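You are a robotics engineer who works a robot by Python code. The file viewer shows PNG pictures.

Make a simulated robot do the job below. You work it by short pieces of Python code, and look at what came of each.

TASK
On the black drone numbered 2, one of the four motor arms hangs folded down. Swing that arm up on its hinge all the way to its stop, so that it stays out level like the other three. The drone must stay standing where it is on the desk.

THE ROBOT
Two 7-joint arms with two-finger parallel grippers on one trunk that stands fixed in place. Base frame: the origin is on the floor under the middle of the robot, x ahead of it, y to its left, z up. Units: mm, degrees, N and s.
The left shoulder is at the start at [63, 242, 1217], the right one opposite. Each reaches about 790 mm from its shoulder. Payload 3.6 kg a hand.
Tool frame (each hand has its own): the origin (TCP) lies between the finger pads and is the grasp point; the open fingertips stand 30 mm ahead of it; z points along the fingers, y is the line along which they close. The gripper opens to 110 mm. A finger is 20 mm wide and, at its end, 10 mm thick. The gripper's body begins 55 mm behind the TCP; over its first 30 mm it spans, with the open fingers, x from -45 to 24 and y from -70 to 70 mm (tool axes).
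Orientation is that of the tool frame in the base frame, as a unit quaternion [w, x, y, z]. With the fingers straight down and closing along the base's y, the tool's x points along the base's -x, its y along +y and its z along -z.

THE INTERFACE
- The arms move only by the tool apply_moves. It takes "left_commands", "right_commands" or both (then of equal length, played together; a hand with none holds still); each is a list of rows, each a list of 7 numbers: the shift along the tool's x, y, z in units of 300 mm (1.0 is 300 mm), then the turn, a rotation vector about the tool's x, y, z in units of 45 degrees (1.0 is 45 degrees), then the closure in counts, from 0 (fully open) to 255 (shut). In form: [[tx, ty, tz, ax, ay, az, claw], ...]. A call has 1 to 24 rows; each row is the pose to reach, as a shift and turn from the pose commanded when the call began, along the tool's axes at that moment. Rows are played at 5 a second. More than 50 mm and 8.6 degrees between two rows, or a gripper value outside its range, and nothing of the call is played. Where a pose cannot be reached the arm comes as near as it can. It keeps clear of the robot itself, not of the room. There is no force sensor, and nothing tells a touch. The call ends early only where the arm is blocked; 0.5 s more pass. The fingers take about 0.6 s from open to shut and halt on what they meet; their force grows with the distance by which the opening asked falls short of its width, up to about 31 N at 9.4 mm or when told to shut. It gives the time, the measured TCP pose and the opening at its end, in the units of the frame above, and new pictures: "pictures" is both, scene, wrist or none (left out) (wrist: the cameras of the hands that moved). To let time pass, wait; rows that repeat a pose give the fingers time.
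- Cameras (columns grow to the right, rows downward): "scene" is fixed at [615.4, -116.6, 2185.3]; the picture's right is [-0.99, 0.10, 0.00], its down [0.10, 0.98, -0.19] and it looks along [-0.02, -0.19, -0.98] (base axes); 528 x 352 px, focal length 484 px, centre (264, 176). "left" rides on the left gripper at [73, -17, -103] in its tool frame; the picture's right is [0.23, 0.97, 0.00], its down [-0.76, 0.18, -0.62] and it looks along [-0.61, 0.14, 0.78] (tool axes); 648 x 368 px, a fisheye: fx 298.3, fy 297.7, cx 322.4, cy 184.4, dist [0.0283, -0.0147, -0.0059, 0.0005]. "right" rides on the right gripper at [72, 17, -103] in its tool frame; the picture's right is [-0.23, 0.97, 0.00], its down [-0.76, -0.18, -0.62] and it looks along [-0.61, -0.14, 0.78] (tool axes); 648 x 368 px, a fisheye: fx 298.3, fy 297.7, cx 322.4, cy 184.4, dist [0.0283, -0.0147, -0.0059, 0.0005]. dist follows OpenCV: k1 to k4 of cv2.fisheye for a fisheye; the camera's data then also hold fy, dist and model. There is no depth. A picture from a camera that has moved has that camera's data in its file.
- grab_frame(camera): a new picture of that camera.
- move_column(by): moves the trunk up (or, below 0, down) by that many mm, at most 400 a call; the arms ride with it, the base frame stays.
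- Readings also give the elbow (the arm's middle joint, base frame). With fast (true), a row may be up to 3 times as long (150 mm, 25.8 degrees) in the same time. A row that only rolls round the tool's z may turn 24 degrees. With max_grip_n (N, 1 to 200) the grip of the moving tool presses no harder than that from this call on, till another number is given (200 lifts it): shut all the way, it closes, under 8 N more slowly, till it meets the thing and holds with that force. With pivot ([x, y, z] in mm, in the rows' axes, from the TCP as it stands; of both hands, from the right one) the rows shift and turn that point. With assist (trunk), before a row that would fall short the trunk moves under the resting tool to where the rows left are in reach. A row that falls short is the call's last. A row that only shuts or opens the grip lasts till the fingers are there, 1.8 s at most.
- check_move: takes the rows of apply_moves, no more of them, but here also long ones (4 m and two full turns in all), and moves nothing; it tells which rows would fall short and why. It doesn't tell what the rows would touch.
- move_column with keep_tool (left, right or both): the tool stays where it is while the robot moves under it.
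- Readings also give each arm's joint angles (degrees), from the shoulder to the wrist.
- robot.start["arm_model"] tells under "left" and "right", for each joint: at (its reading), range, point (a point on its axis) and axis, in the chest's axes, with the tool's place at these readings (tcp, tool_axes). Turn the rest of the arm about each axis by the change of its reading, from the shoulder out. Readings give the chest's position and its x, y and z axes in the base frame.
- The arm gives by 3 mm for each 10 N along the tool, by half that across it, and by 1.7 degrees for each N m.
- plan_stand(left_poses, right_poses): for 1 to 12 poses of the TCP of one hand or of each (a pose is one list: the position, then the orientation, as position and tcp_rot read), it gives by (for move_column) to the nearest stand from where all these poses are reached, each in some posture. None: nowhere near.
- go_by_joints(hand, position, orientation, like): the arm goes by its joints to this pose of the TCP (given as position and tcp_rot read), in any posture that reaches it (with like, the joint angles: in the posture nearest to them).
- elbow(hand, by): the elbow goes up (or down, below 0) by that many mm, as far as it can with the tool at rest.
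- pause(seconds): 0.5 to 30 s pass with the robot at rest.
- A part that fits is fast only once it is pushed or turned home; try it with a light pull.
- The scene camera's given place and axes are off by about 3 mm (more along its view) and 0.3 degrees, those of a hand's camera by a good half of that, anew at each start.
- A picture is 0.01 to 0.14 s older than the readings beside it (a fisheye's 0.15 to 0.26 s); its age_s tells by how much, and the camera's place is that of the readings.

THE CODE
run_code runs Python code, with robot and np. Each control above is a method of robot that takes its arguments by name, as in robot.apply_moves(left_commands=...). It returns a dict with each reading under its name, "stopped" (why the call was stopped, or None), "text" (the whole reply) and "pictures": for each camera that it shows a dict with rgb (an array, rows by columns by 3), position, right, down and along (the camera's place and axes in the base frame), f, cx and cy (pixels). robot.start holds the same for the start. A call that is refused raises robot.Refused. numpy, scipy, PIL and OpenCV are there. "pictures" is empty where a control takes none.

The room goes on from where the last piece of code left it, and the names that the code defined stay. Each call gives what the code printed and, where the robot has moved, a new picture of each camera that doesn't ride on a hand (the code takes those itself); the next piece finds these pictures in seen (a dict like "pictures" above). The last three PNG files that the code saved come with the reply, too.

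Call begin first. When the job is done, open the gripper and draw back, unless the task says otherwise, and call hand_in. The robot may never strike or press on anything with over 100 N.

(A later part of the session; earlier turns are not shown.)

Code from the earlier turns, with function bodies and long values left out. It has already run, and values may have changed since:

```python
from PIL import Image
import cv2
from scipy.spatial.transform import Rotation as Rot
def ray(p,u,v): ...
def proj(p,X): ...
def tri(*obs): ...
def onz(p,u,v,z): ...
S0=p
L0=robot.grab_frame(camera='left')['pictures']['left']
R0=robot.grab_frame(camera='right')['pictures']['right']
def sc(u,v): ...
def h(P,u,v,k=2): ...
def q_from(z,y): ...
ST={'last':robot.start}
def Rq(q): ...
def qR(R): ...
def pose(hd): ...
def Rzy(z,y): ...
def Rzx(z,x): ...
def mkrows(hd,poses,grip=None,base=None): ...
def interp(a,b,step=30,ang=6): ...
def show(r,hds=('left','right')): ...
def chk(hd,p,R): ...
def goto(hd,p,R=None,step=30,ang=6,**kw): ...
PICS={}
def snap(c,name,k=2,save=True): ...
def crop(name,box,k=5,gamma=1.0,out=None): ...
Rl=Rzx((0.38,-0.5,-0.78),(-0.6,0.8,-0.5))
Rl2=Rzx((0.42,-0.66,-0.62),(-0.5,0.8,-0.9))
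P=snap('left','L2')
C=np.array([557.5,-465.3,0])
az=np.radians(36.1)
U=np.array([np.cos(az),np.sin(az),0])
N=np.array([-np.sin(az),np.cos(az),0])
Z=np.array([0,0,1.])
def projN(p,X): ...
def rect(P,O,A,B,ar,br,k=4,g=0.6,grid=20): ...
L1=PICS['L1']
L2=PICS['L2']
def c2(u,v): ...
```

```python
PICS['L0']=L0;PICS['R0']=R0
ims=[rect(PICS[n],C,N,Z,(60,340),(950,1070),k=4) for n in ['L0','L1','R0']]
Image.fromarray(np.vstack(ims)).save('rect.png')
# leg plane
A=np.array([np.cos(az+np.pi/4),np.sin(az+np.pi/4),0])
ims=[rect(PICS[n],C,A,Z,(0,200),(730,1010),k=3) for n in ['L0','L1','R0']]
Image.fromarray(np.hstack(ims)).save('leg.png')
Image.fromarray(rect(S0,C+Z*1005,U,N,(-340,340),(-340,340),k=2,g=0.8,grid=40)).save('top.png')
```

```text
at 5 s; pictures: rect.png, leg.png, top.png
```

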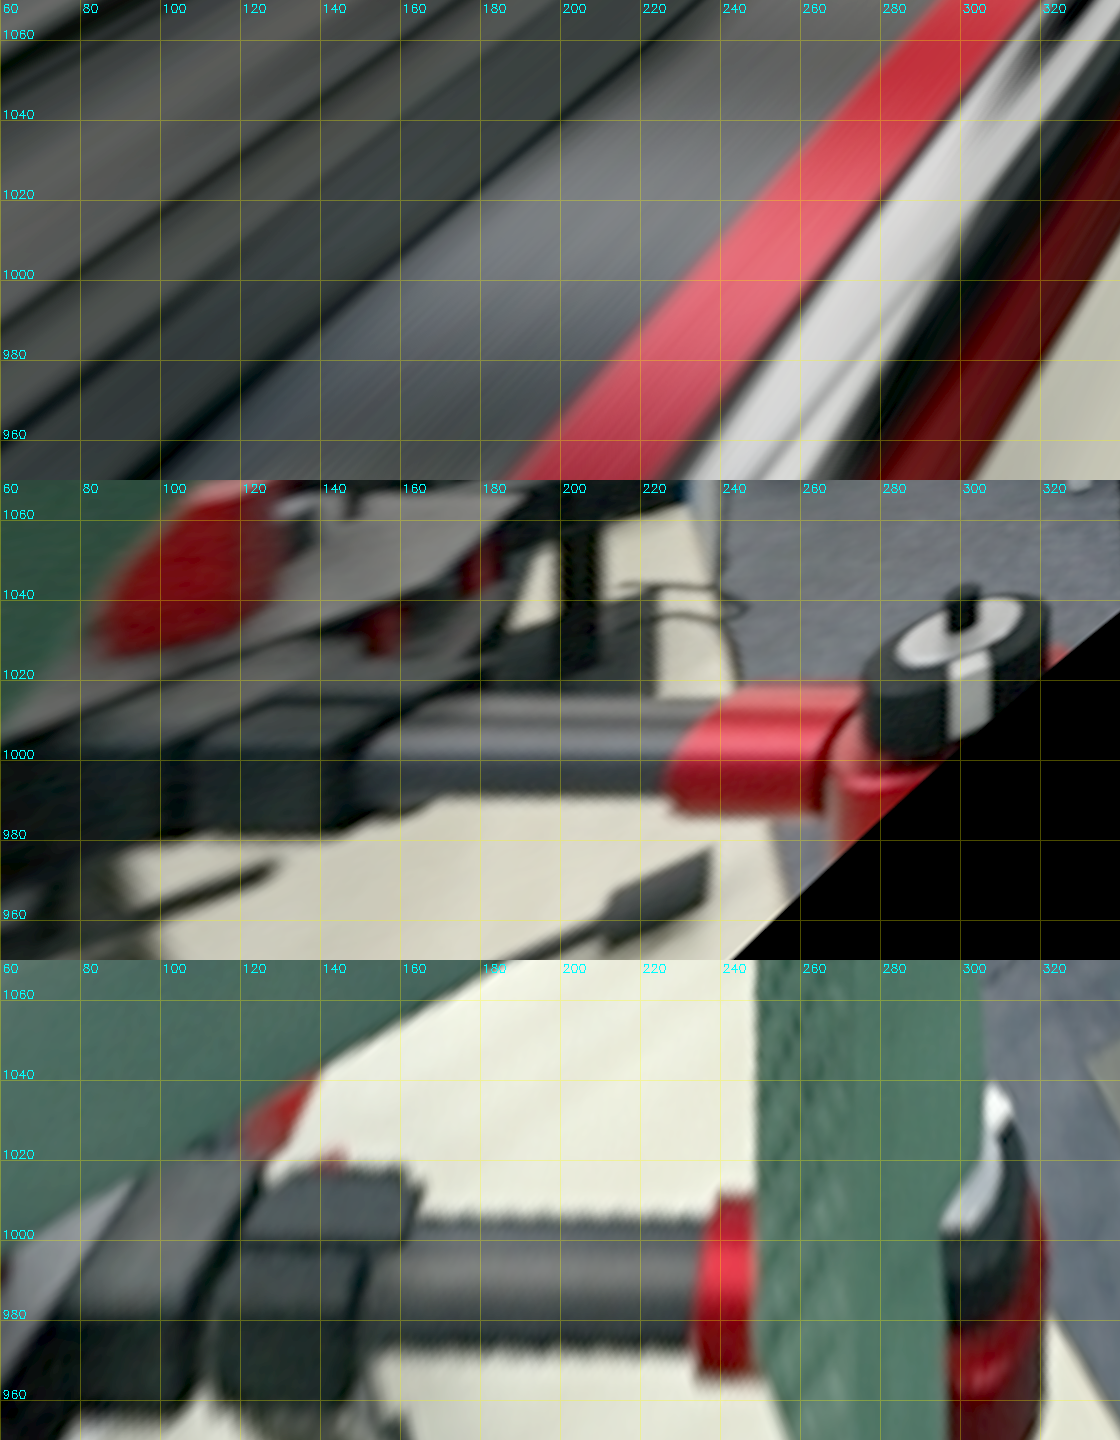

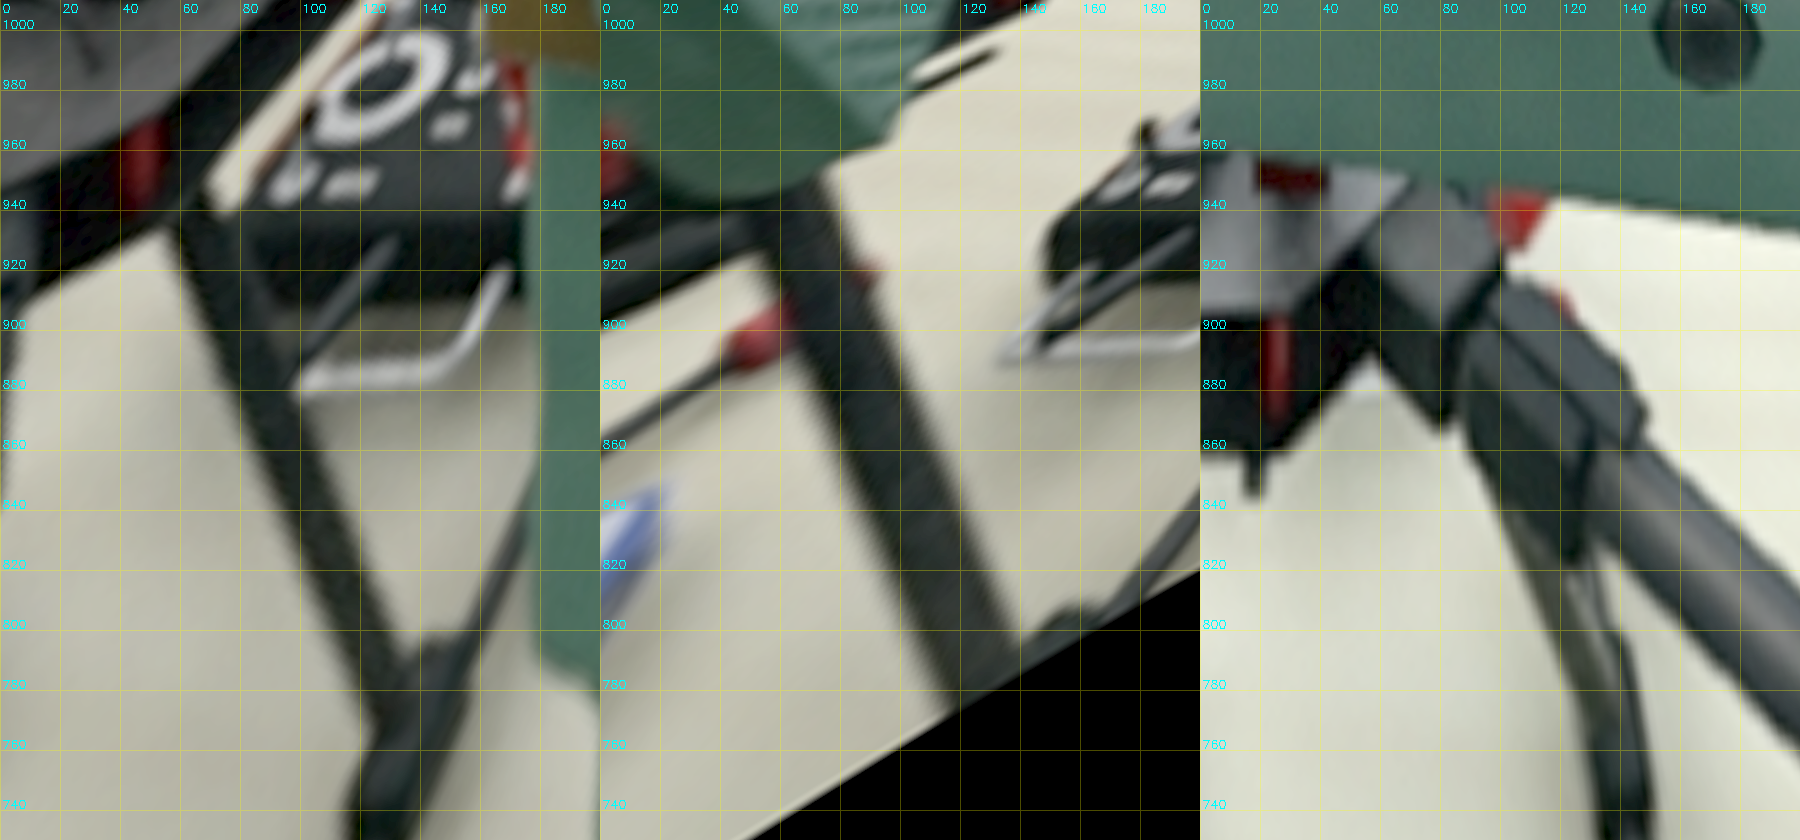

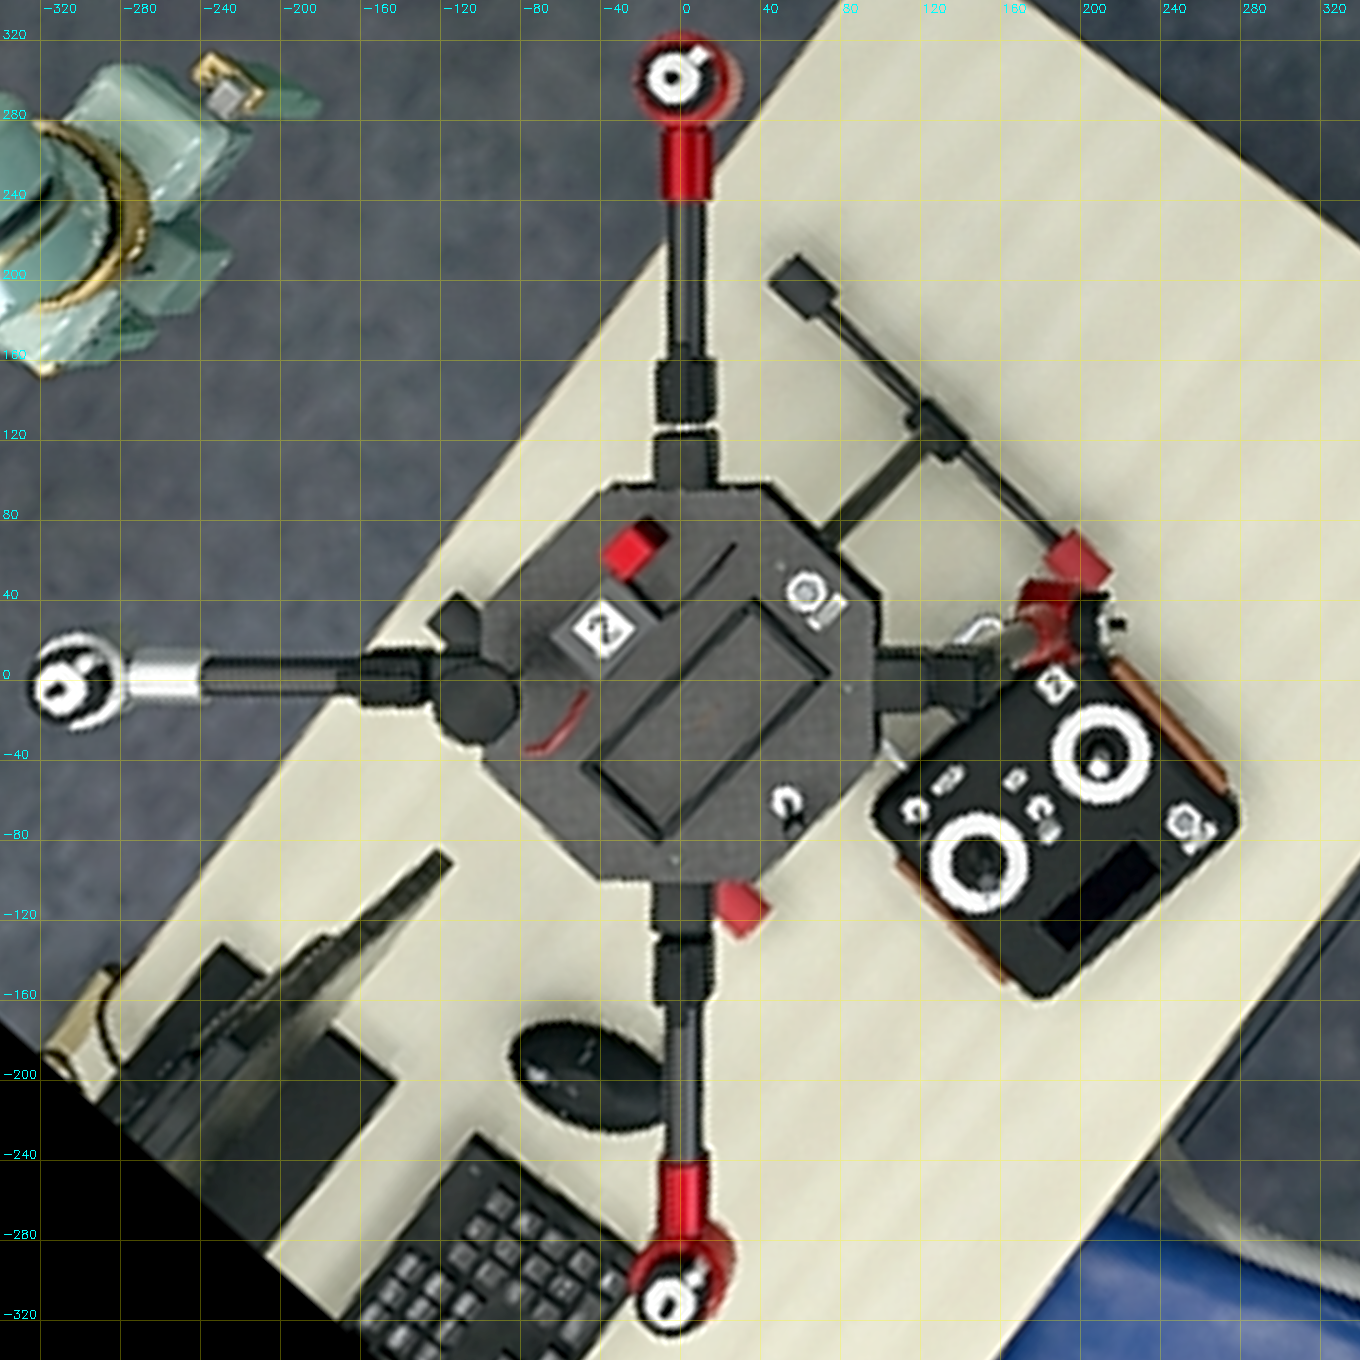

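```python
H=C+132*U+998*Z
def tm(th):
    a=np.radians(th); return np.cos(a)*U+np.sin(a)*Z, -np.sin(a)*U+np.cos(a)*Z
def arc(th,al=15,be=25,s=118,dm=0,back=0,sg=1):
    t,m=tm(th); a,b=np.radians(al),np.radians(be)
    w=-(np.cos(a)*N+np.sin(a)*m)
    z=np.cos(b)*w+np.sin(b)*t; x=sg*(np.cos(b)*t-np.sin(b)*w)
    return H+s*t+dm*m-back*z, Rzx(z,x)
def segd(X,a,b):
    a=np.array(a,float);b=np.array(b,float);t=np.clip(((X-a)@(b-a))/((b-a)@(b-a)),0,1);return np.linalg.norm(X-a-t[:,None]*(b-a),axis=1)
body=np.array([[x,y,z] for x in np.linspace(-45,24,8) for y in np.linspace(-70,70,15) for z in (-55,-70,-85)]+[[x,y,z] for x in np.linspace(-45,45,8) for y in np.linspace(-50,50,9) for z in (-100,-130,-160,-190)])
def clear(P):
    X=P[0]+P[1].apply(body)
    return dict(leg=segd(X,C+A*60+950*Z,C+A*140+760*Z).min()-8, NL=segd(X,C+N*100+1000*Z,C+N*300+1000*Z).min()-15, block=segd(X,C+U*90+998*Z,H).min()-18)
for al,be in [(0,25),(15,25),(15,35),(25,30)]:
  for sg in (1,-1):
    ps=[arc(-75,al,be,back=70,sg=sg)]+[arc(th,al,be,sg=sg) for th in (-75,-50,-25,0,6)]+[arc(0,al,be,back=70,sg=sg)]
    r=robot.plan_stand(right_poses=[list(map(float,p))+qR(R) for p,R in ps])
    print(al,be,sg,r['text'],[{k:round(v) for k,v in clear(P).items()} for P in (ps[0],ps[1],ps[4])])
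```

```text
0 25 1 by: -200.0 [{'leg': 49, 'NL': 59, 'block': 79}, {'leg': 19, 'NL': 69, 'block': 44}, {'leg': 108, 'NL': 114, 'block': 44}]
0 25 -1 by: -200.0 [{'leg': 52, 'NL': 62, 'block': 94}, {'leg': 18, 'NL': 69, 'block': 62}, {'leg': 108, 'NL': 114, 'block': 62}]
15 25 1 by: -200.0 [{'leg': 76, 'NL': 88, 'block': 79}, {'leg': 31, 'NL': 95, 'block': 44}, {'leg': 118, 'NL': 114, 'block': 44}]
15 25 -1 by: -200.0 [{'leg': 80, 'NL': 100, 'block': 94}, {'leg': 32, 'NL': 104, 'block': 62}, {'leg': 121, 'NL': 114, 'block': 62}]
15 35 1 by: -200.0 [{'leg': 65, 'NL': 75, 'block': 59}, {'leg': 30, 'NL': 91, 'block': 34}, {'leg': 100, 'NL': 89, 'block': 34}]
15 35 -1 by: -200.0 [{'leg': 71, 'NL': 85, 'block': 75}, {'leg': 31, 'NL': 94, 'block': 43}, {'leg': 100, 'NL': 89, 'block': 43}]
25 30 1 by: -300.0 [{'leg': 88, 'NL': 98, 'block': 69}, {'leg': 37, 'NL': 99, 'block': 39}, {'leg': 117, 'NL': 102, 'block': 39}]
25 30 -1 by: -300.0 [{'leg': 94, 'NL': 111, 'block': 84}, {'leg': 42, 'NL': 113, 'block': 52}, {'leg': 118, 'NL': 102, 'block': 52}]
at 5 s; pictures: scene
```

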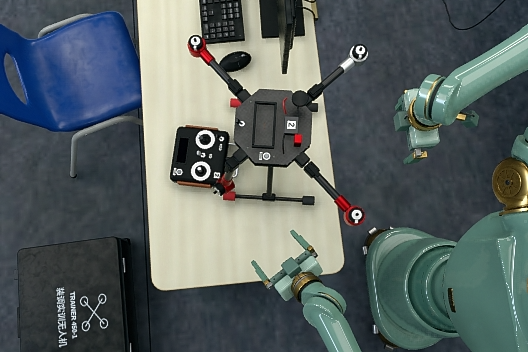

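```python
r=goto('left',[500,60,1080],Rl)
r=robot.move_column(by=-100,keep_tool='both'); ST['last']=r; print(r['text']); show(r)
```

```text
t 7.5 stopped None
left [499.5, 61.0, 1079.6] z [0.38, -0.5, -0.78] x [-0.47, 0.62, -0.63] open 109.8 elbow [313.6, 419.1, 1279.2] q [112.6, 39.5, -106.9, 114.5, -112.6, 50.1, -164.7]
chest [43.8, -0.2, 1219.6] [0.9927, 0.0, -0.1204] [-333.0, 430.0]
t: 8.4
left_position: [499.7, 62.8, 1079.8]
left_tcp_rot: [0.298, 0.422, 0.844, -0.147]
left_opening: 109.8
left_joint angles: [114.6, 39.6, -107.1, 114.9, -111.6, 50.7, -165.0]
left_elbow: [314.0, 419.5, 1277.9]
right_position: [281.4, -376.3, 1200.8]
right_tcp_rot: [0.001, 0.0, 1.0, 0.0]
right_opening: 109.9
right_joint angles: [30.1, 133.9, -7.0, 128.7, 163.7, -96.8, 52.2]
right_elbow: [7.2, -468.3, 1418.5]
right hand out of reach, approached as far as the arm can: row 1
trunk travel left (down, up): [-324.0, 439.0]
chest position: [44.4, 1.0, 1211.3]
chest axes: [[0.992, 0.0, -0.1259], [0.0, 1.0, 0.0002], [0.1259, -0.0002, 0.992]]
t 8.4 stopped None
left [499.7, 62.8, 1079.8] z [0.38, -0.5, -0.78] x [-0.47, 0.62, -0.63] open 109.8 elbow [314.0, 419.5, 1277.9] q [114.6, 39.6, -107.1, 114.9, -111.6, 50.7, -165.0]
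right [281.4, -376.3, 1200.8] z [0.0, 0.0, -1.0] x [-1.0, 0.0, -0.0] open 109.9 elbow [7.2, -468.3, 1418.5] q [30.1, 133.9, -7.0, 128.7, 163.7, -96.8, 52.2]
chest [44.4, 1.0, 1211.3] [0.992, 0.0, -0.1259] [-324.0, 439.0]
at 8 s; pictures: scene
```

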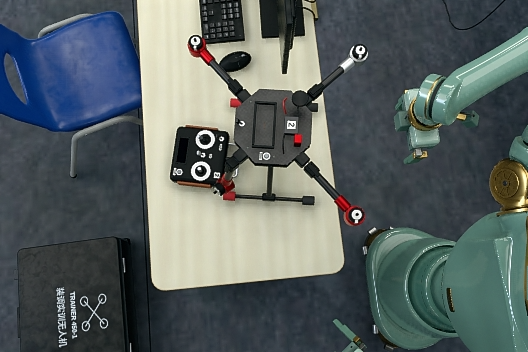

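```python
from scipy.optimize import least_squares
AM=robot.start['arm_model']
def chest(r=None):
    r=r or ST['last']; return np.array(r['chest position'],float),np.array(r['chest axes'],float).T
def fk(hd,q,ch):
    m=AM[hd]; R=np.eye(3); T=np.zeros(3); pts=[]
    for i in range(7):
        p=np.array(m['point'][i]); ax=np.array(m['axis'][i]); ax=ax/np.linalg.norm(ax)
        pts.append(R@p+T)
        Ri=cv2.Rodrigues(ax*np.radians(q[i]-m['at'][i]))[0]
        T=T+R@(p-Ri@p); R=R@Ri
    tcp=R@np.array(m['tcp'])+T; Rt=R@np.array(m['tool_axes']).T
    return ch[0]+ch[1]@tcp, ch[1]@Rt, ch[0]+np.array(pts)@ch[1].T
for hd in ('left','right'):
    f=fk(hd,ST['last'][hd+'_joint angles'],chest()); print(f[0],ST['last'][hd+'_position'],f[2][3])
def ik(hd,P,q0,ch,w=0.02):
    lo,hi=np.array(AM[hd]['range']).T; Rm=P[1].as_matrix(); q0=np.clip(q0,lo+2.1,hi-2.1)
    def res(q):
        p,R,_=fk(hd,q,ch); return np.r_[p-P[0],cv2.Rodrigues(R@Rm.T)[0].ravel()*200,w*(q-q0)]
    s=least_squares(res,q0,bounds=(lo+2,hi-2),max_nfev=60); return s.x,np.linalg.norm(s.fun[:6])
chg=(np.array([85,0,1020.]),Rot.from_euler('y',0.27).as_matrix())
rng=np.random.default_rng(0)
lo,hi=np.array(AM['right']['range']).T
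for sg in (1,-1):
  print('sg',sg)
  for i in range(14):
    q,e=ik('right',arc(-75,sg=sg),rng.uniform(lo,hi),chg)
    if e>2: continue
    el=fk('right',q,chg)[2][3]; q2=q;em=0
    for th in (-55,-35,-15,5):
        q2,e=ik('right',arc(th,sg=sg),q2,chg);em=max(em,e)
    print(q.round(),el.round(),'->',q2.round(),fk('right',q2,chg)[2][3].round(),round(em,1))
```

```text
[ 498.8   63.8 1081.3] [499.7, 62.8, 1079.8] [ 312.7  420.3 1278. ]
[ 280.2 -374.9 1200.9] [281.4, -376.3, 1200.8] [   7.3 -467.7 1417.3]
sg 1
[ 101.   34.  -90.   77.  162.  125. -108.] [ 377. -394.  992.] -> [ 88.  33. -55.  82. 154.  89. -42.] [ 371. -390.  947.] 0.0
[ 122.   28. -127.   77. -162.  106.  -82.] [ 383. -370. 1077.] -> [ 139.   25. -143.   82. -162.   68.   17.] [ 357. -358. 1157.] 0.0
[  68.  -21.   27.   77.   81.   80. -149.] [ 356. -142.  858.] -> [ 74. -21.  26.  82. 121.  58. -94.] [ 371. -142.  885.] 0.0
[ 122.   28. -127.   77. -162.  106.  -82.] [ 383. -370. 1077.] -> [ 139.   25. -143.   82. -162.   68.   17.] [ 357. -358. 1157.] 0.0
[ 126.   25. -135.   77. -153.  101.  -76.] [ 384. -356. 1096.] -> [ 139.   25. -143.   82. -162.   68.   17.] [ 357. -358. 1157.] 0.0
[  68.  -21.   27.   77.   81.   80. -149.] [ 356. -142.  858.] -> [ 74. -21.  26.  82. 121.  58. -94.] [ 371. -142.  885.] 0.0
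[  64.    2.   -6.   77.  -13. -109.  101.] [ 358. -248.  831.] -> [ 70.  -4.   3.  82. -13. -72. 139.] [ 374. -222.  857.] 0.0
[  82.   30.  -57.   77.   49. -132.  147.] [ 370. -375.  916.] -> [ 75.  20. -28.  82.  10. -86. 170.] [ 374. -334.  886.] 0.0
[ 68. -21.  27.  77. -53. -80.  77.] [ 356. -142.  858.] -> [ 74. -21.  26.  82. -28. -58. 116.] [ 371. -142.  885.] 0.0
sg -1
[ 71.  19. -33.  77. 113. 127.  37.] [ 364. -330.  864.] -> [ 70.   7. -10.  82. 132.  79. 108.] [ 374. -274.  861.] 0.0
[ 68. -21.  27.  77.  81.  80.  31.] [ 356. -142.  858.] -> [ 74. -21.  26.  82. 121.  58.  86.] [ 371. -142.  885.] 0.0
[  65.    6.  -13.   77.   -4. -115.  -72.] [ 359. -270.  835.] -> [ 70.   2.  -4.  82.  -7. -76. -33.] [ 374. -252.  857.] 0.0
[ 130.   21. -145.   77. -142.   93.  110.] [ 385. -335. 1117.] -> [ 130.   33. -120.   78. -162.   75.  170.] [ 362. -389. 1115.] 27.3
[ 65.   8. -15.  77. 101. 116.  32.] [ 359. -277.  837.] -> [ 70.  -2.   1.  82. 127.  73. 100.] [ 374. -230.  857.] 0.0
[ 68. -20.  25.  77.  82.  82.  31.] [ 356. -147.  855.] -> [ 74. -21.  26.  82. 121.  58.  86.] [ 371. -142.  885.] 0.0
[ 122.   28. -127.   77. -162.  106.   98.] [ 383. -370. 1077.] -> [ 130.   33. -120.   78. -162.   75.  170.] [ 362. -389. 1115.] 27.3
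at 8 s; pictures: none, as the robot has not moved
```

```python
def armclear(pts):
    X=np.vstack([np.linspace(pts[1],pts[3],12),np.linspace(pts[3],pts[5],14)])
    return min(segd(X,C+N*100+1000*Z,C+N*300+1000*Z).min()-12, segd(X,C+N*300+995*Z,C+N*300+1025*Z).min()-24, segd(X,[500,-495,1020],[500,-495,1120]).min()-22, segd(X,[500,-420,1020],[600,-400,1000]).min()-35)
def search(ch,al,be,sg,n=24):
    out=[]
    for i in range(n):
        q,e=ik('right',arc(-75,al,be,sg=sg),rng.uniform(lo,hi),ch)
        if e>2: continue
        c=[armclear(fk('right',q,ch)[2])]; q2=q;em=0
        for th in (-50,-25,5):
            q2,e=ik('right',arc(th,al,be,sg=sg),q2,ch);em=max(em,e);c.append(armclear(fk('right',q2,ch)[2]))
        if em<2: out.append((min(c),q,q2,fk('right',q,ch)[2][3]))
    out.sort(key=lambda o:-o[0]); return out
ch0=chest()
ch1=(np.array([60,0,1120.]),Rot.from_euler('y',0.19).as_matrix())
import time; t0=time.time()
for nm,ch in (('0',ch0),('-100',ch1)):
  for al,be in ((10,30),(15,25)):
    for sg in (1,-1):
      o=search(ch,al,be,sg,16)
      print(nm,al,be,sg,len(o))
      for c,q,q2,el in o[:3]: print('   ',round(c),q.round(),q2.round(),el.round())
print(time.time()-t0)
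```

```text
0 10 30 1 6
    1 [ 70.  20. -80.  44.  35. -85. 142.] [ 51.   7. -12.  59. -38. -39. 170.] [ 336. -323. 1078.]
    1 [  80.   20. -107.   44.   53.  -81.  150.] [ 51.   7. -12.  59. -38. -39. 170.] [ 351. -321. 1112.]
    1 [ 61.  16. -49.  44.  11. -85. 130.] [ 51.   7. -12.  59. -38. -39. 170.] [ 321. -305. 1042.]
0 10 30 -1 8
    78 [  91.   12. -145.   44.   79.  -68.  -23.] [  96.   22. -131.   59.   23.  -65.   66.] [ 368. -290. 1154.]
    72 [  89.   15. -135.   44.   72.  -72.  -24.] [  92.   25. -122.   59.   18.  -66.   61.] [ 365. -300. 1145.]
    37 [ 74.  21. -89.  44.  41. -84. -35.] [ 72.  28. -76.  59.  -4. -61.  35.] [ 341. -324. 1089.]
0 15 25 1 9
    37 [ 77. -16. 102.  30.  -3.  48. -78.] [  99.  -21.  135.   57. -124.   27.   92.] [ 350. -181. 1096.]
    32 [ 70.  12. -74.  31. 158.  86. -87.] [ 65.  22. -55.  57. 141.  63. -14.] [ 343. -280. 1073.]
    14 [ 63.   8. -44.  30. 132.  84. -95.] [ 56.  12. -27.  57. 129.  54. -28.] [ 334. -266. 1053.]
0 15 25 -1 10
    45 [  77.   12. -104.   30.   52.  -83.  -30.] [ 81.  27. -93.  57.  15. -67.  41.] [ 354. -279. 1097.]
    24 [ 67.  11. -60.  30.  15. -86. -41.] [ 62.  21. -49.  57.  -9. -61.  16.] [ 339. -275. 1063.]
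    24 [ 67.  11. -60.  30.  15. -86. -41.] [ 62.  21. -48.  57.  -9. -61.  16.] [ 339. -274. 1063.]
-100 10 30 1 7
    34 [  61.  -21.   37.   67.   87.   63. -138.] [ 62. -21.  33.  74. 136.  31. -93.] [ 324. -146.  945.]
    34 [ 61. -21.  37.  67. -59. -63.  75.] [ 62. -21.  33.  74. -29. -31. 103.] [ 324. -146.  945.]
    31 [  58.   14.  -25.   67.  123.  101. -127.] [ 56.   4.  -5.  74. 133.  51. -58.] [ 320. -306.  927.]
-100 10 30 -1 11
    34 [ 59. -18.  31.  67.  90.  67.  41.] [ 62. -21.  33.  74. 136.  31.  87.] [ 321. -158.  936.]
    34 [ 61. -21.  37.  67.  87.  63.  42.] [ 62. -21.  33.  74. 136.  31.  87.] [ 324. -146.  945.]
    34 [ 61. -21.  37.  67.  87.  63.  42.] [ 62. -21.  33.  74. 136.  31.  87.] [ 324. -146.  945.]
-100 15 25 1 4
    18 [  60.   10.  -24.   60.   -3. -102.  120.] [ 60.   8. -14.  72. -14. -64. 161.] [ 329. -285.  933.]
    15 [  60.   11.  -26.   60.   -1. -103.  122.] [ 60.  10. -16.  72. -12. -65. 163.] [ 330. -290.  935.]
    3 [ 83.  27. -85.  60. 161. 109. -97.] [ 75.  29. -57.  72. 149.  76. -28.] [ 358. -355. 1031.]
-100 15 25 -1 9
    56 [ 104.   20. -131.   60.   79.  -93.  -16.] [ 108.   31. -116.   72.   37.  -74.   48.] [ 380. -329. 1114.]
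    37 [ 64. -21.  39.  60.  73.  64.  54.] [ 64. -21.  32.  72. 122.  39.  98.] [ 330. -147.  955.]
    37 [ 64. -21.  39.  60.  73.  64.  54.] [ 64. -21.  32.  72. 122.  39.  98.] [ 330. -147.  955.]
24.02649426460266
at 8 s; pictures: none, as the robot has not moved
```

```python
def fkJ(hd,q,ch):
    m=AM[hd]; R=ch[1].copy(); T=ch[0].copy(); pts=[];axs=[]
    for i in range(7):
        p=np.array(m['point'][i]); ax=np.array(m['axis'][i]); ax=ax/np.linalg.norm(ax)
        pts.append(R@p+T); axs.append(R@ax)
        Ri=cv2.Rodrigues(ax*np.radians(q[i]-m['at'][i]))[0]
        T=T+R@(p-Ri@p); R=R@Ri
    tcp=R@np.array(m['tcp'])+T; Rt=R@np.array(m['tool_axes']).T
    pts=np.array(pts);axs=np.array(axs)
    J=np.vstack([np.cross(axs,tcp-pts).T,axs.T*200])*np.pi/180
    Je=np.cross(axs,pts[3]-pts)[:,2]*(np.arange(7)<3)*np.pi/180
    return tcp,Rt,pts,J,Je
def ik2(hd,P,q,ch,up=0.0,n=60,mg=5):
    lo,hi=np.array(AM[hd]['range']).T; lo=lo+mg;hi=hi-mg; Rm=P[1].as_matrix(); q=np.clip(q,lo,hi)
    for it in range(n):
        p,R,pts,J,Je=fkJ(hd,q,ch)
        e=np.r_[P[0]-p,cv2.Rodrigues(Rm@R.T)[0].ravel()*200]
        free=np.ones(7,bool)
        for k in range(3):
            Jf=J*free; Ji=Jf.T@np.linalg.inv(Jf@Jf.T+0.01*np.eye(6))
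            g=Je*free*up*(it<n-8); g=(np.eye(7)-Ji@Jf)@g
            if up and it<n-8 and np.linalg.norm(g)>1e-6: g=g/np.linalg.norm(g)*min(4,np.linalg.norm(g)*6)
            dq=Ji@e+g
            bad=((q<=lo+1e-6)&(dq<0))|((q>=hi-1e-6)&(dq>0))
            if not bad.any(): break
            free&=~bad
        dq*=min(1,15/max(np.abs(dq).max(),1e-9)); q=np.clip(q+dq,lo,hi)
    p,R,pts,J,Je=fkJ(hd,q,ch)
    return q,np.linalg.norm(np.r_[P[0]-p,cv2.Rodrigues(Rm@R.T)[0].ravel()*200]),pts
seeds=[[90,12,-140,44,79,-68,150],[100,12,-140,44,-150,68,-80],[90,12,-110,44,160,80,-90],[90,-16,135,40,-30,48,-30],[90,-16,135,40,150,-48,130],[90,-16,135,40,-120,-48,150]]
t0=time.time()
for nm,ch in (('0',ch0),('-100',ch1)):
  for al,be,s in ((10,30,118),(15,25,118),(15,35,118),(15,30,85),(25,35,85)):
    print(nm,al,be,s,{k:round(v) for k,v in clear(arc(-75,al,be,s)).items()})
    for sd in seeds:
        q=np.array(sd,float);out=[]
        for th,b in ((-75,60),(-75,0),(-50,0),(-25,0),(5,0)):
            q,e,pts=ik2('right',arc(th,al,be,s,back=b),q,ch,up=1,n=45);out.append((q,e,armclear(pts),pts[3]))
        if max(o[1] for o in out)<3 and min(o[2] for o in out)>40: print('   ',[round(o[2]) for o in out],out[1][0].round(),out[-1][0].round(),out[1][3].round())
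print(time.time()-t0)
```

```text
0 10 30 118 {'leg': 28, 'NL': 89, 'block': 39}
0 15 25 118 {'leg': 31, 'NL': 95, 'block': 44}
0 15 35 118 {'leg': 30, 'NL': 91, 'block': 34}
0 15 30 85 {'leg': 30, 'NL': 74, 'block': 13}
    [71, 46, 44, 46, 72] [ 70.  22. -72.  49. 159.  96. -96.] [  88.   35. -108.   70.  159.   67.   16.] [ 336. -331. 1083.]
0 25 35 85 {'leg': 36, 'NL': 80, 'block': 7}
-100 10 30 118 {'leg': 28, 'NL': 89, 'block': 39}
-100 15 25 118 {'leg': 31, 'NL': 95, 'block': 44}
-100 15 35 118 {'leg': 30, 'NL': 91, 'block': 34}
-100 15 30 85 {'leg': 30, 'NL': 74, 'block': 13}
-100 25 35 85 {'leg': 36, 'NL': 80, 'block': 7}
9.362112283706665
at 8 s; pictures: none, as the robot has not moved
```

```python
def camclear(P):
    X=(P[0]+P[1].apply([72,17,-103]))[None]
    return min(segd(X,C+U*90+998*Z,H).min()-18, segd(X,C+100*U+40*N+1000*Z,C+40*U+100*N+1000*Z).min()-15)
for nm,ch in (('0',ch0),('-100',ch1)):
  for al,be,s in ((5,20,118),(10,20,118),(10,25,118),(15,25,118),(10,30,118)):
    print(nm,al,be,s,{k:round(v) for k,v in clear(arc(-75,al,be,s,sg=-1)).items()},[round(camclear(arc(th,al,be,s,sg=-1))) for th in (-75,-40,0)])
    for sd in ([90,12,-140,44,79,-68,-23],[100,12,-140,44,-150,68,100]):
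        q=np.array(sd,float);out=[]
        for th,b in ((-75,60),(-75,0),(-50,0),(-25,0),(5,0)):
            q,e,pts=ik2('right',arc(th,al,be,s,back=b,sg=-1),q,ch,up=1,n=45);out.append((q,e,armclear(pts),pts[3]))
        print('   ',[round(o[1]) for o in out],[round(o[2]) for o in out],out[0][0].round(),out[1][0].round(),out[-1][0].round(),out[1][3].round())
```

```text
0 5 20 118 {'leg': 24, 'NL': 88, 'block': 70} [31, 38, 44]
    [0, 0, 0, 0, 0] [68, 55, 62, 77, 103] [  94.   13. -142.   62.   71.  -91.   -2.] [  87.   12. -142.   43.   66.  -76.  -14.] [  96.   12. -142.   49.   41.  -73.   68.] [ 364. -286. 1131.]
    [9, 0, 0, 18, 68] [72, 55, 63, 63, 79] [  95.   12. -142.   60. -159.   90.  122.] [  87.   12. -142.   43. -157.   76.  123.] [  86.   -1. -119.    7. -159.   55.  167.] [ 364. -286. 1131.]
0 10 20 118 {'leg': 28, 'NL': 101, 'block': 70} [35, 40, 43]
    [0, 0, 0, 0, 0] [72, 51, 61, 85, 115] [  93.   10. -142.   56.   78.  -92.   -5.] [  85.    8. -142.   35.   73.  -77.  -19.] [  98.   13. -142.   51.   44.  -70.   66.] [ 363. -268. 1119.]
    [0, 0, 0, 11, 63] [72, 51, 61, 75, 81] [  93.   10. -142.   56. -157.   92.  121.] [  85.    8. -142.   35. -150.   77.  118.] [  87.   -2. -142.    7. -130.   52.  167.] [ 363. -268. 1119.]
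0 10 25 118 {'leg': 28, 'NL': 94, 'block': 62} [25, 30, 34]
    [0, 0, 0, 0, 0] [86, 68, 80, 98, 112] [  97.   12. -142.   60.   79.  -87.   -7.] [  88.   11. -142.   40.   75.  -74.  -20.] [  99.   16. -142.   56.   36.  -67.   69.] [ 366. -282. 1137.]
    [0, 0, 0, 14, 67] [86, 68, 80, 93, 83] [  97.   12. -142.   60. -152.   87.  122.] [  88.   11. -142.   40. -146.   74.  119.] [  86.    1. -110.    7. -159.   46.  167.] [ 366. -282. 1137.]
0 15 25 118 {'leg': 32, 'NL': 104, 'block': 62} [29, 32, 33]
    [0, 0, 0, 0, 0] [88, 56, 78, 105, 121] [  95.    9. -142.   53.   85.  -88.  -10.] [  85.    7. -142.   30.   82.  -75.  -25.] [ 101.   17. -142.   57.   39.  -63.   67.] [ 364. -262. 1122.]
    [0, 0, 0, 12, 63] [88, 56, 78, 100, 83] [  95.    9. -142.   53. -146.   88.  118.] [  85.    7. -142.   30. -139.   75.  113.] [  88.    0. -142.    7. -121.   42.  167.] [ 364. -262. 1122.]
0 10 30 118 {'leg': 28, 'NL': 89, 'block': 52} [16, 21, 25]
    [0, 0, 0, 0, 0] [99, 76, 88, 98, 104] [ 100.   15. -142.   63.   79.  -82.  -11.] [  91.   13. -142.   44.   77.  -70.  -23.] [ 100.   19. -142.   59.   28.  -64.   72.] [ 367. -293. 1151.]
    [0, 0, 0, 19, 74] [99, 76, 88, 104, 83] [ 100.   15. -142.   63. -148.   82.  122.] [  91.   13. -142.   44. -142.   70.  118.] [  85.    3. -105.    7. -159.   37.  167.] [ 367. -293. 1151.]
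-100 5 20 118 {'leg': 24, 'NL': 88, 'block': 70} [31, 38, 44]
    [0, 0, 0, 0, 0] [71, 50, 66, 83, 100] [ 113.   18. -142.   81.   78.  -99.    0.] [ 108.   20. -142.   68.   71.  -88.   -9.] [ 115.   18. -142.   67.   47.  -80.   66.] [ 379. -330. 1130.]
    [8, 4, 6, 16, 85] [77, 53, 70, 93, 82] [ 114.   17. -142.   79. -159.   98.  118.] [ 108.   19. -142.   67. -159.   87.  118.] [ 108.    4. -142.   39. -159.   83.  167.] [ 380. -327. 1130.]
-100 10 20 118 {'leg': 28, 'NL': 101, 'block': 70} [35, 40, 43]
    [0, 0, 0, 0, 0] [77, 57, 75, 93, 110] [ 113.   15. -142.   75.   85. -100.   -1.] [ 107.   17. -142.   63.   77.  -90.  -11.] [ 117.   19. -142.   68.   50.  -75.   63.] [ 383. -317. 1125.]
    [0, 0, 0, 5, 60] [77, 57, 75, 95, 124] [ 113.   15. -142.   75. -157.  100.  117.] [ 107.   17. -142.   63. -156.   90.  117.] [ 111.   19. -122.   54. -159.   74.  167.] [ 383. -317. 1126.]
-100 10 25 118 {'leg': 28, 'NL': 94, 'block': 62} [25, 30, 34]
    [0, 0, 0, 0, 0] [87, 63, 78, 92, 102] [ 116.   17. -142.   77.   85.  -95.   -5.] [ 109.   19. -142.   65.   78.  -85.  -14.] [ 118.   21. -142.   72.   43.  -72.   65.] [ 380. -325. 1137.]
    [0, 0, 0, 8, 65] [87, 63, 78, 94, 126] [ 116.   17. -142.   77. -152.   95.  118.] [ 109.   19. -142.   65. -151.   85.  117.] [ 112.   24. -119.   60. -159.   67.  167.] [ 380. -325. 1137.]
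-100 15 25 118 {'leg': 32, 'NL': 104, 'block': 62} [29, 32, 33]
    [0, 0, 0, 0, 0] [91, 69, 87, 101, 111] [ 114.   15. -142.   71.   92.  -96.   -7.] [ 108.   16. -142.   60.   85.  -87.  -15.] [ 120.   22. -142.   72.   46.  -67.   62.] [ 384. -312. 1131.]
    [0, 0, 0, 0, 54] [91, 69, 87, 96, 123] [ 114.   15. -142.   71. -146.   96.  116.] [ 108.   16. -142.   60. -146.   87.  114.] [ 111.   27. -115.   62. -159.   66.  167.] [ 384. -312. 1131.]
-100 10 30 118 {'leg': 28, 'NL': 89, 'block': 52} [16, 21, 25]
    [0, 0, 0, 0, 0] [97, 70, 81, 89, 94] [ 118.   19. -142.   79.   86.  -89.  -10.] [ 111.   20. -142.   67.   80.  -80.  -18.] [ 118.   24. -142.   74.   35.  -68.   66.] [ 377. -333. 1146.]
    [0, 0, 0, 11, 68] [97, 69, 81, 93, 117] [ 118.   19. -142.   79. -146.   89.  118.] [ 111.   20. -142.   67. -145.   80.  116.] [ 112.   30. -115.   64. -159.   60.  167.] [ 377. -333. 1146.]
at 8 s; pictures: none, as the robot has not moved
```

```python
AL,BE=10,23
def arcR(th,**k): return arc(th,AL,BE,sg=-1,**k)
Pst=arcR(-75,back=70); print(Pst[0],Pst[1].as_matrix().round(2).tolist())
qs,e,pts=ik2('right',Pst,np.array([97,12,-142,60,79,-87,-7.]),ch0,up=1)
q=qs
for zz in (1000,1100,1200,1300):
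    P=(np.array([Pst[0][0]-(zz-915)*0.2,Pst[0][1],zz]),Pst[1])
    q,e,pts=ik2('right',P,q,ch0,up=1); print(P[0],q.round(),round(e,1),pts[3].round(),pts[5].round(),round(armclear(pts)))
Phi=P; qhi=q
qn=np.array(ST['last']['right_joint angles'])
qa,e,pts=ik2('right',(np.array([330,-377,1300.]),pose('right')[1]),qn,ch0,mg=1);print(qa,e)
for q0_ in (qn,qa):
  for f in np.linspace(0,1,9):
    p,R,pts=fk('right',q0_+(qhi-q0_)*f,ch0); print(round(f,2),p.round(),pts[3].round(),pts[5].round())
chk('right',[330,-377,1300],pose('right')[1])
```

```text
[ 654.5 -316.1  913.3] [[-0.02, -0.87, 0.49], [-0.49, -0.42, -0.76], [0.87, -0.25, -0.42]]
[ 637.5 -316.1 1000. ] [ 111.   16. -142.   78.   86.  -98.   -2.] 0.0 [ 365. -310. 1259.] [ 544. -171. 1080.] 131
[ 617.5 -316.1 1100. ] [ 126.   19. -142.   90.   94. -103.   -4.] 0.0 [ 337. -328. 1335.] [ 524. -171. 1180.] 190
[ 597.5 -316.1 1200. ] [ 141.   21. -142.   94.  103. -105.  -11.] 0.0 [ 296. -334. 1397.] [ 504. -171. 1280.] 263
[ 577.5 -316.1 1300. ] [ 153.   20. -142.   92.  112. -106.  -22.] 0.0 [ 252. -331. 1443.] [ 484. -171. 1380.] 340
[  30.6  137.1   -0.9  107.8  163.  -103.    50.2] 88.62500765104576
0.0 [ 280. -375. 1201.] [   7. -468. 1417.] [ 280. -375. 1391.]
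0.12 [ 297. -413. 1174.] [  -5. -517. 1339.] [ 276. -449. 1359.]
0.25 [ 332. -417. 1133.] [  25. -546. 1265.] [ 303. -480. 1309.]
0.38 [ 380. -388. 1097.] [  86. -553. 1217.] [ 356. -463. 1270.]
0.5 [ 431. -341. 1079.] [ 161. -538. 1207.] [ 414. -407. 1257.]
0.62 [ 477. -298. 1082.] [ 230. -505. 1236.] [ 458. -330. 1268.]
0.75 [ 520. -279. 1109.] [ 274. -456. 1296.] [ 481. -255. 1293.]
0.88 [ 559. -288. 1176.] [ 281. -397. 1371.] [ 488. -199. 1328.]
1.0 [ 577. -316. 1300.] [ 252. -331. 1443.] [ 484. -171. 1380.]
0.0 [ 329. -437. 1317.] [   0. -453. 1430.] [ 278. -415. 1499.]
0.12 [ 323. -502. 1260.] [ -14. -509. 1351.] [ 261. -515. 1439.]
0.25 [ 351. -511. 1185.] [  14. -543. 1275.] [ 290. -556. 1360.]
0.38 [ 403. -472. 1127.] [  75. -553. 1223.] [ 354. -536. 1299.]
0.5 [ 459. -406. 1099.] [ 153. -541. 1210.] [ 425. -467. 1276.]
0.62 [ 504. -342. 1100.] [ 224. -508. 1237.] [ 475. -372. 1285.]
0.75 [ 539. -303. 1126.] [ 270. -459. 1296.] [ 496. -278. 1310.]
0.88 [ 567. -298. 1189.] [ 280. -399. 1371.] [ 495. -208. 1340.]
1.0 [ 577. -316. 1300.] [ 252. -331. 1443.] [ 484. -171. 1380.]
right hand would fall short: row 1 (row 1: joint 5 at its end (1 is at the shoulder); short by 108.0 mm and 0.0 degrees; another posture of the arm reaches the last pose; with assist the robot looks for a place from which the rows are in reach)
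at 8 s; pictures: scene
```

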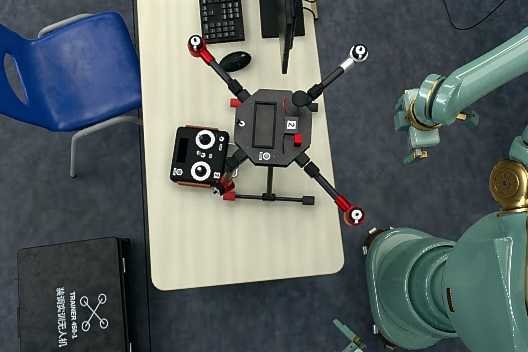

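```python
r=goto('left',[500,130,1080],Rl)
r=robot.move_column(by=200); ST['last']=r; print(r['text']); show(r)
ch=chest(); qn=np.array(r['right_joint angles'])
for f in np.linspace(0,1,9):
    p,R,pts=fk('right',qn+(qhi-qn)*f,ch); print(round(f,2),p.round(),pts[3].round(),pts[5].round())
```

```text
t 10.1 stopped None
left [501.2, 127.2, 1080.3] z [0.38, -0.5, -0.78] x [-0.47, 0.62, -0.63] open 109.8 elbow [270.9, 432.1, 1350.6] q [137.2, 41.1, -136.1, 117.3, -87.4, 28.5, -172.9]
chest [46.1, -0.5, 1209.9] [0.9918, 0.0001, -0.128] [-324.0, 439.0]
t: 13.0
left_position: [476.6, 128.4, 1325.5]
left_tcp_rot: [0.34, 0.422, 0.831, -0.125]
left_opening: 109.8
left_joint angles: [133.5, 43.1, -132.0, 116.7, -90.8, 32.4, -172.9]
left_elbow: [220.1, 441.4, 1559.5]
right_position: [283.3, -376.6, 1400.4]
right_tcp_rot: [0.003, -0.002, 1.0, 0.0]
right_opening: 109.9
right_joint angles: [13.7, 139.5, -4.5, 122.7, 163.7, -88.7, 44.2]
right_elbow: [2.9, -446.9, 1645.0]
trunk travel left (down, up): [-524.0, 239.0]
chest position: [8.5, -0.3, 1409.1]
chest axes: [[0.9998, 0.0, -0.0218], [0.0, 1.0, 0.0], [0.0218, 0.0, 0.9998]]
the left hand was carried 25.0 mm aside
t 13.0 stopped None
left [476.6, 128.4, 1325.5] z [0.46, -0.49, -0.74] x [-0.41, 0.62, -0.67] open 109.8 elbow [220.1, 441.4, 1559.5] q [133.5, 43.1, -132.0, 116.7, -90.8, 32.4, -172.9]
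right [283.3, -376.6, 1400.4] z [0.01, 0.0, -1.0] x [-1.0, -0.0, -0.01] open 109.9 elbow [2.9, -446.9, 1645.0] q [13.7, 139.5, -4.5, 122.7, 163.7, -88.7, 44.2]
chest [8.5, -0.3, 1409.1] [0.9998, 0.0, -0.0218] [-524.0, 239.0]
0.0 [ 282. -376. 1401.] [   6. -446. 1645.] [ 281. -376. 1591.]
0.12 [ 282. -434. 1380.] [ -32. -505. 1568.] [ 255. -467. 1565.]
0.25 [ 304. -447. 1335.] [ -21. -542. 1485.] [ 266. -510. 1510.]
0.38 [ 349. -418. 1295.] [  33. -555. 1424.] [ 314. -497. 1464.]
0.5 [ 402. -364. 1278.] [ 111. -544. 1406.] [ 377. -439. 1451.]
0.62 [ 451. -313. 1289.] [ 185. -512. 1435.] [ 425. -355. 1472.]
0.75 [ 493. -287. 1329.] [ 230. -463. 1501.] [ 446. -271. 1512.]
0.88 [ 527. -292. 1412.] [ 232. -401. 1585.] [ 446. -207. 1561.]
1.0 [ 529. -317. 1553.] [ 190. -332. 1661.] [ 428. -172. 1622.]
at 13 s; pictures: scene
```

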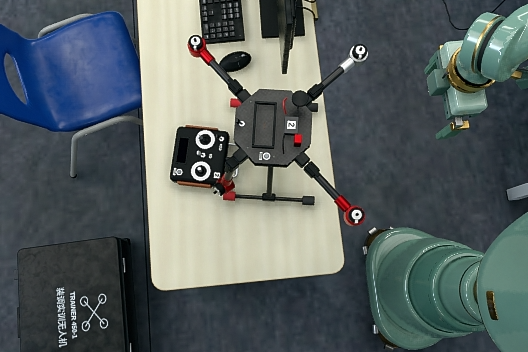

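```python
Pt=(np.array([570,-316,1400.]),Pst[1])
qt,e,pts=ik2('right',Pt,qhi,ch,up=1); print(qt,e)
print([fk('right',qn+(qt-qn)*f,ch)[0].round().tolist() for f in np.linspace(0,1,9)])
qm=qn+(qt-qn)*0.55; p,R,pts=fk('right',qm,ch)
try:
    r=robot.go_by_joints(hand='right',position=list(map(float,p)),orientation=qR(Rot.from_matrix(R)),like=list(map(float,qm))); ST['last']=r; show(r,['right'])
    r=robot.go_by_joints(hand='right',position=list(map(float,Pt[0])),orientation=qR(Pt[1]),like=list(map(float,qt))); ST['last']=r; show(r,['right'])
except robot.Refused as ex: print(ex)
```

```text
[ 133.7   19.9 -142.    91.8  102.9 -104.   -12.7] 3.9382275817135387e-13
[[282.0, -376.0, 1401.0], [282.0, -437.0, 1369.0], [299.0, -453.0, 1310.0], [337.0, -426.0, 1252.0], [384.0, -374.0, 1214.0], [430.0, -324.0, 1201.0], [477.0, -297.0, 1218.0], [529.0, -298.0, 1278.0], [570.0, -316.0, 1400.0]]
t 15.5 stopped None
right [403.2, -352.7, 1205.2] z [0.0, 0.29, -0.96] x [-0.68, -0.7, -0.21] open 109.9 elbow [142.4, -534.0, 1388.4] q [77.3, 73.5, -77.8, 105.4, 129.8, -97.4, 13.1]
chest [7.7, -0.5, 1411.1] [0.9998, 0.0, -0.0208] [-524.0, 239.0]
t 17.7 stopped None
right [571.4, -316.4, 1399.9] z [0.49, -0.77, -0.42] x [-0.02, -0.49, 0.87] open 109.9 elbow [273.2, -355.4, 1570.0] q [128.2, 25.2, -132.5, 91.7, 100.8, -114.0, -10.5]
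chest [8.0, 0.2, 1411.4] [0.9998, 0.0, -0.0212] [-524.0, 239.0]
at 18 s; pictures: scene
```

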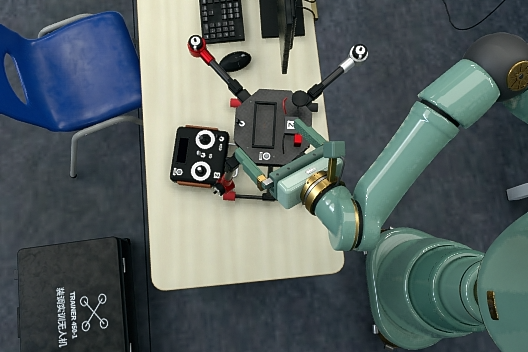

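```python
r=robot.move_column(by=-215); ST['last']=r; show(r)
r=goto('right',[640,-270,1150],Pst[1])
print(robot.check_move(right_commands=mkrows('right',[(Pst[0]+[0,0,120],Pst[1]),Pst]+[arcR(th) for th in (-75,-60,-45,-30,-15,0,6)]))['text'])
snap('left','L3'); snap('right','R3')
```

```text
t 20.9 stopped None
left [474.5, 126.8, 1112.1] z [0.46, -0.5, -0.73] x [-0.41, 0.62, -0.67] open 109.8 elbow [259.7, 479.5, 1262.0] q [119.1, 55.1, -102.7, 126.4, -113.0, 56.4, -170.9]
right [568.9, -315.9, 1184.2] z [0.49, -0.76, -0.42] x [-0.02, -0.49, 0.87] open 109.9 elbow [296.8, -378.4, 1359.4] q [137.9, 29.9, -130.9, 103.2, 105.0, -122.2, -1.8]
chest [50.1, 1.0, 1198.0] [0.9904, 0.0, -0.1383] [-309.0, 454.0]
t 22.2 stopped None
right [643.0, -269.8, 1150.1] z [0.49, -0.77, -0.42] x [-0.01, -0.48, 0.87] open 109.9 elbow [350.3, -319.7, 1309.0] q [123.6, 18.7, -124.2, 81.0, 99.0, -119.5, -8.9]
chest [50.8, 0.4, 1195.2] [0.9901, -0.0001, -0.1403] [-309.0, 454.0]
every row is in reach
at 22 s; pictures: scene, L3.png, R3.png
```

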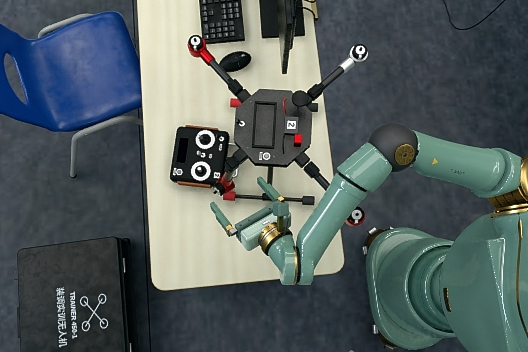

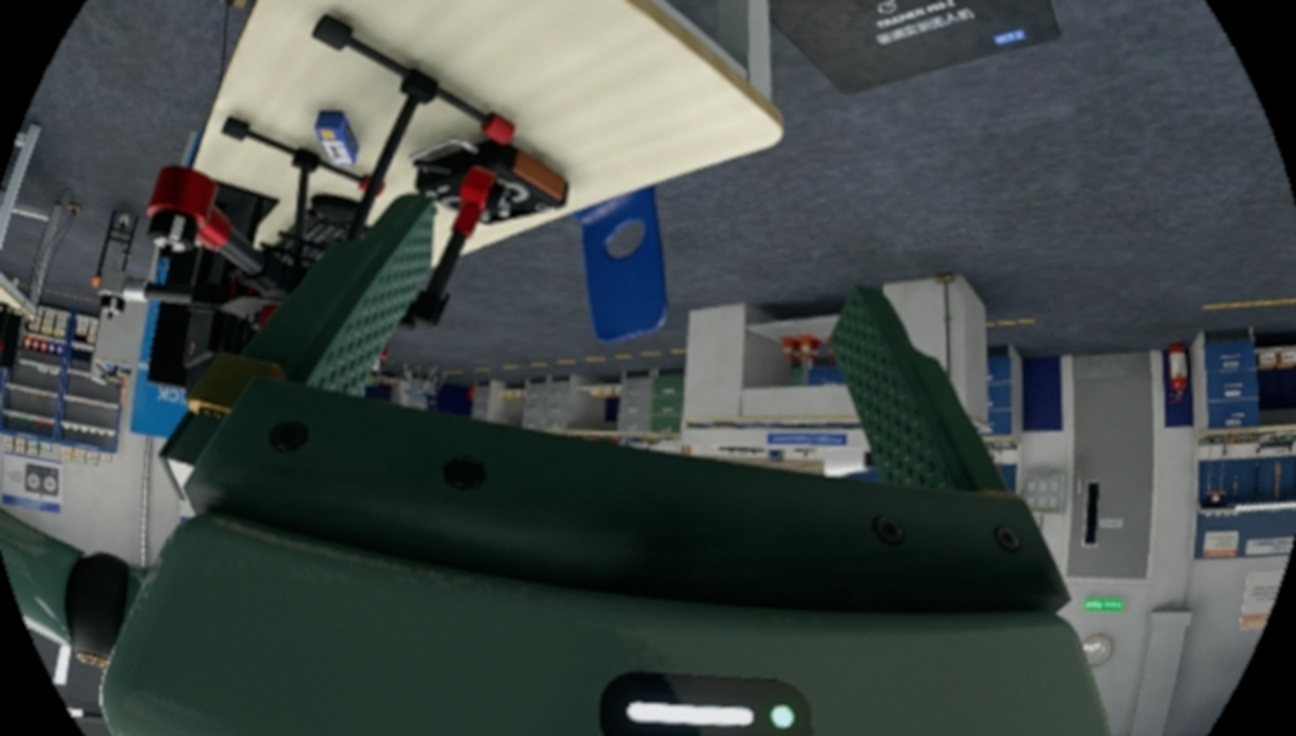

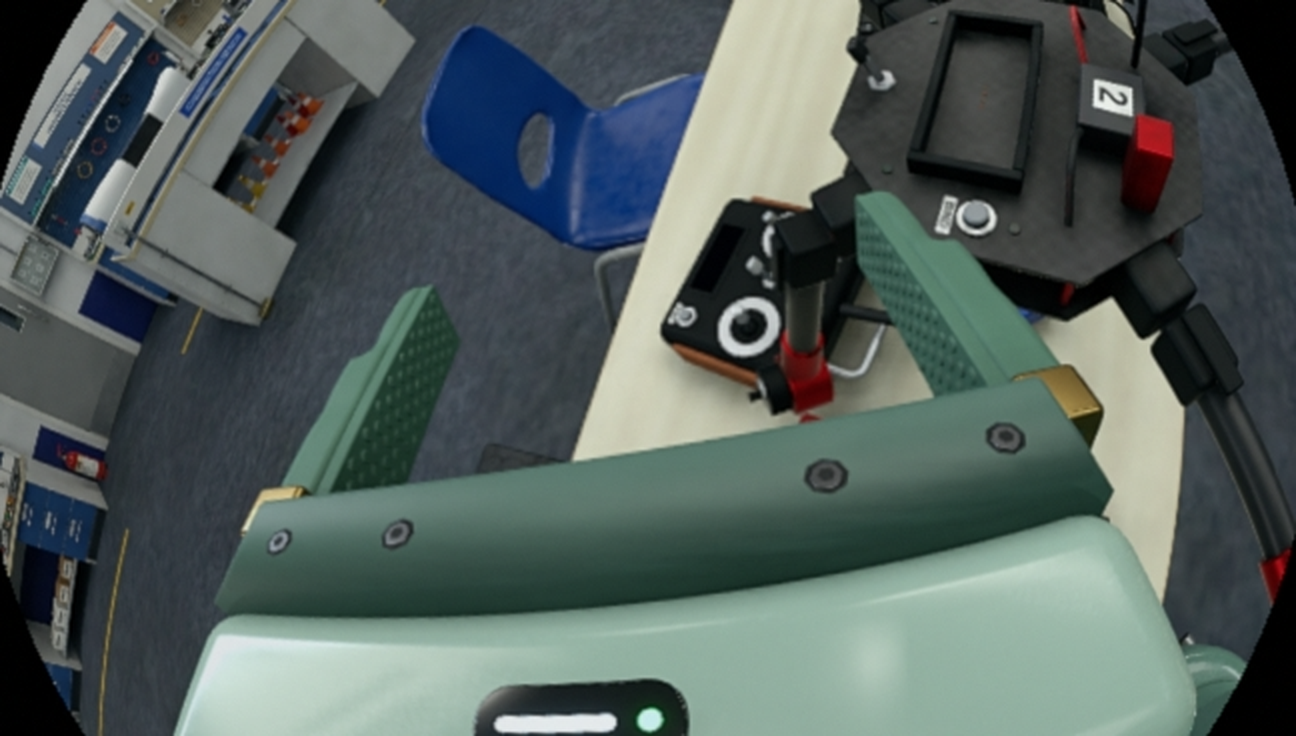

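```python
Rl3=Rzx((0.22,-0.76,-0.6),(-0.1,0.6,-0.8))
for p in ([600,30,980],[630,40,980],[650,40,960]): chk('left',p,Rl3)
```

```text
left hand would fall short: row 1 (row 1: joint 7 at its end (1 is at the shoulder); short by 148.0 mm and 19.0 degrees; another posture of the arm reaches the last pose; with assist the robot looks for a place from which the rows are in reach)
left hand would fall short: row 1 (row 1: joint 7 at its end (1 is at the shoulder); short by 172.0 mm and 21.0 degrees; another posture of the arm reaches the last pose; with assist the robot looks for a place from which the rows are in reach)
left hand would fall short: row 1 (row 1: joint 7 at its end (1 is at the shoulder); short by 193.0 mm and 21.0 degrees; another posture of the arm reaches the last pose; with assist the robot looks for a place from which the rows are in reach)
at 22 s; pictures: scene
```

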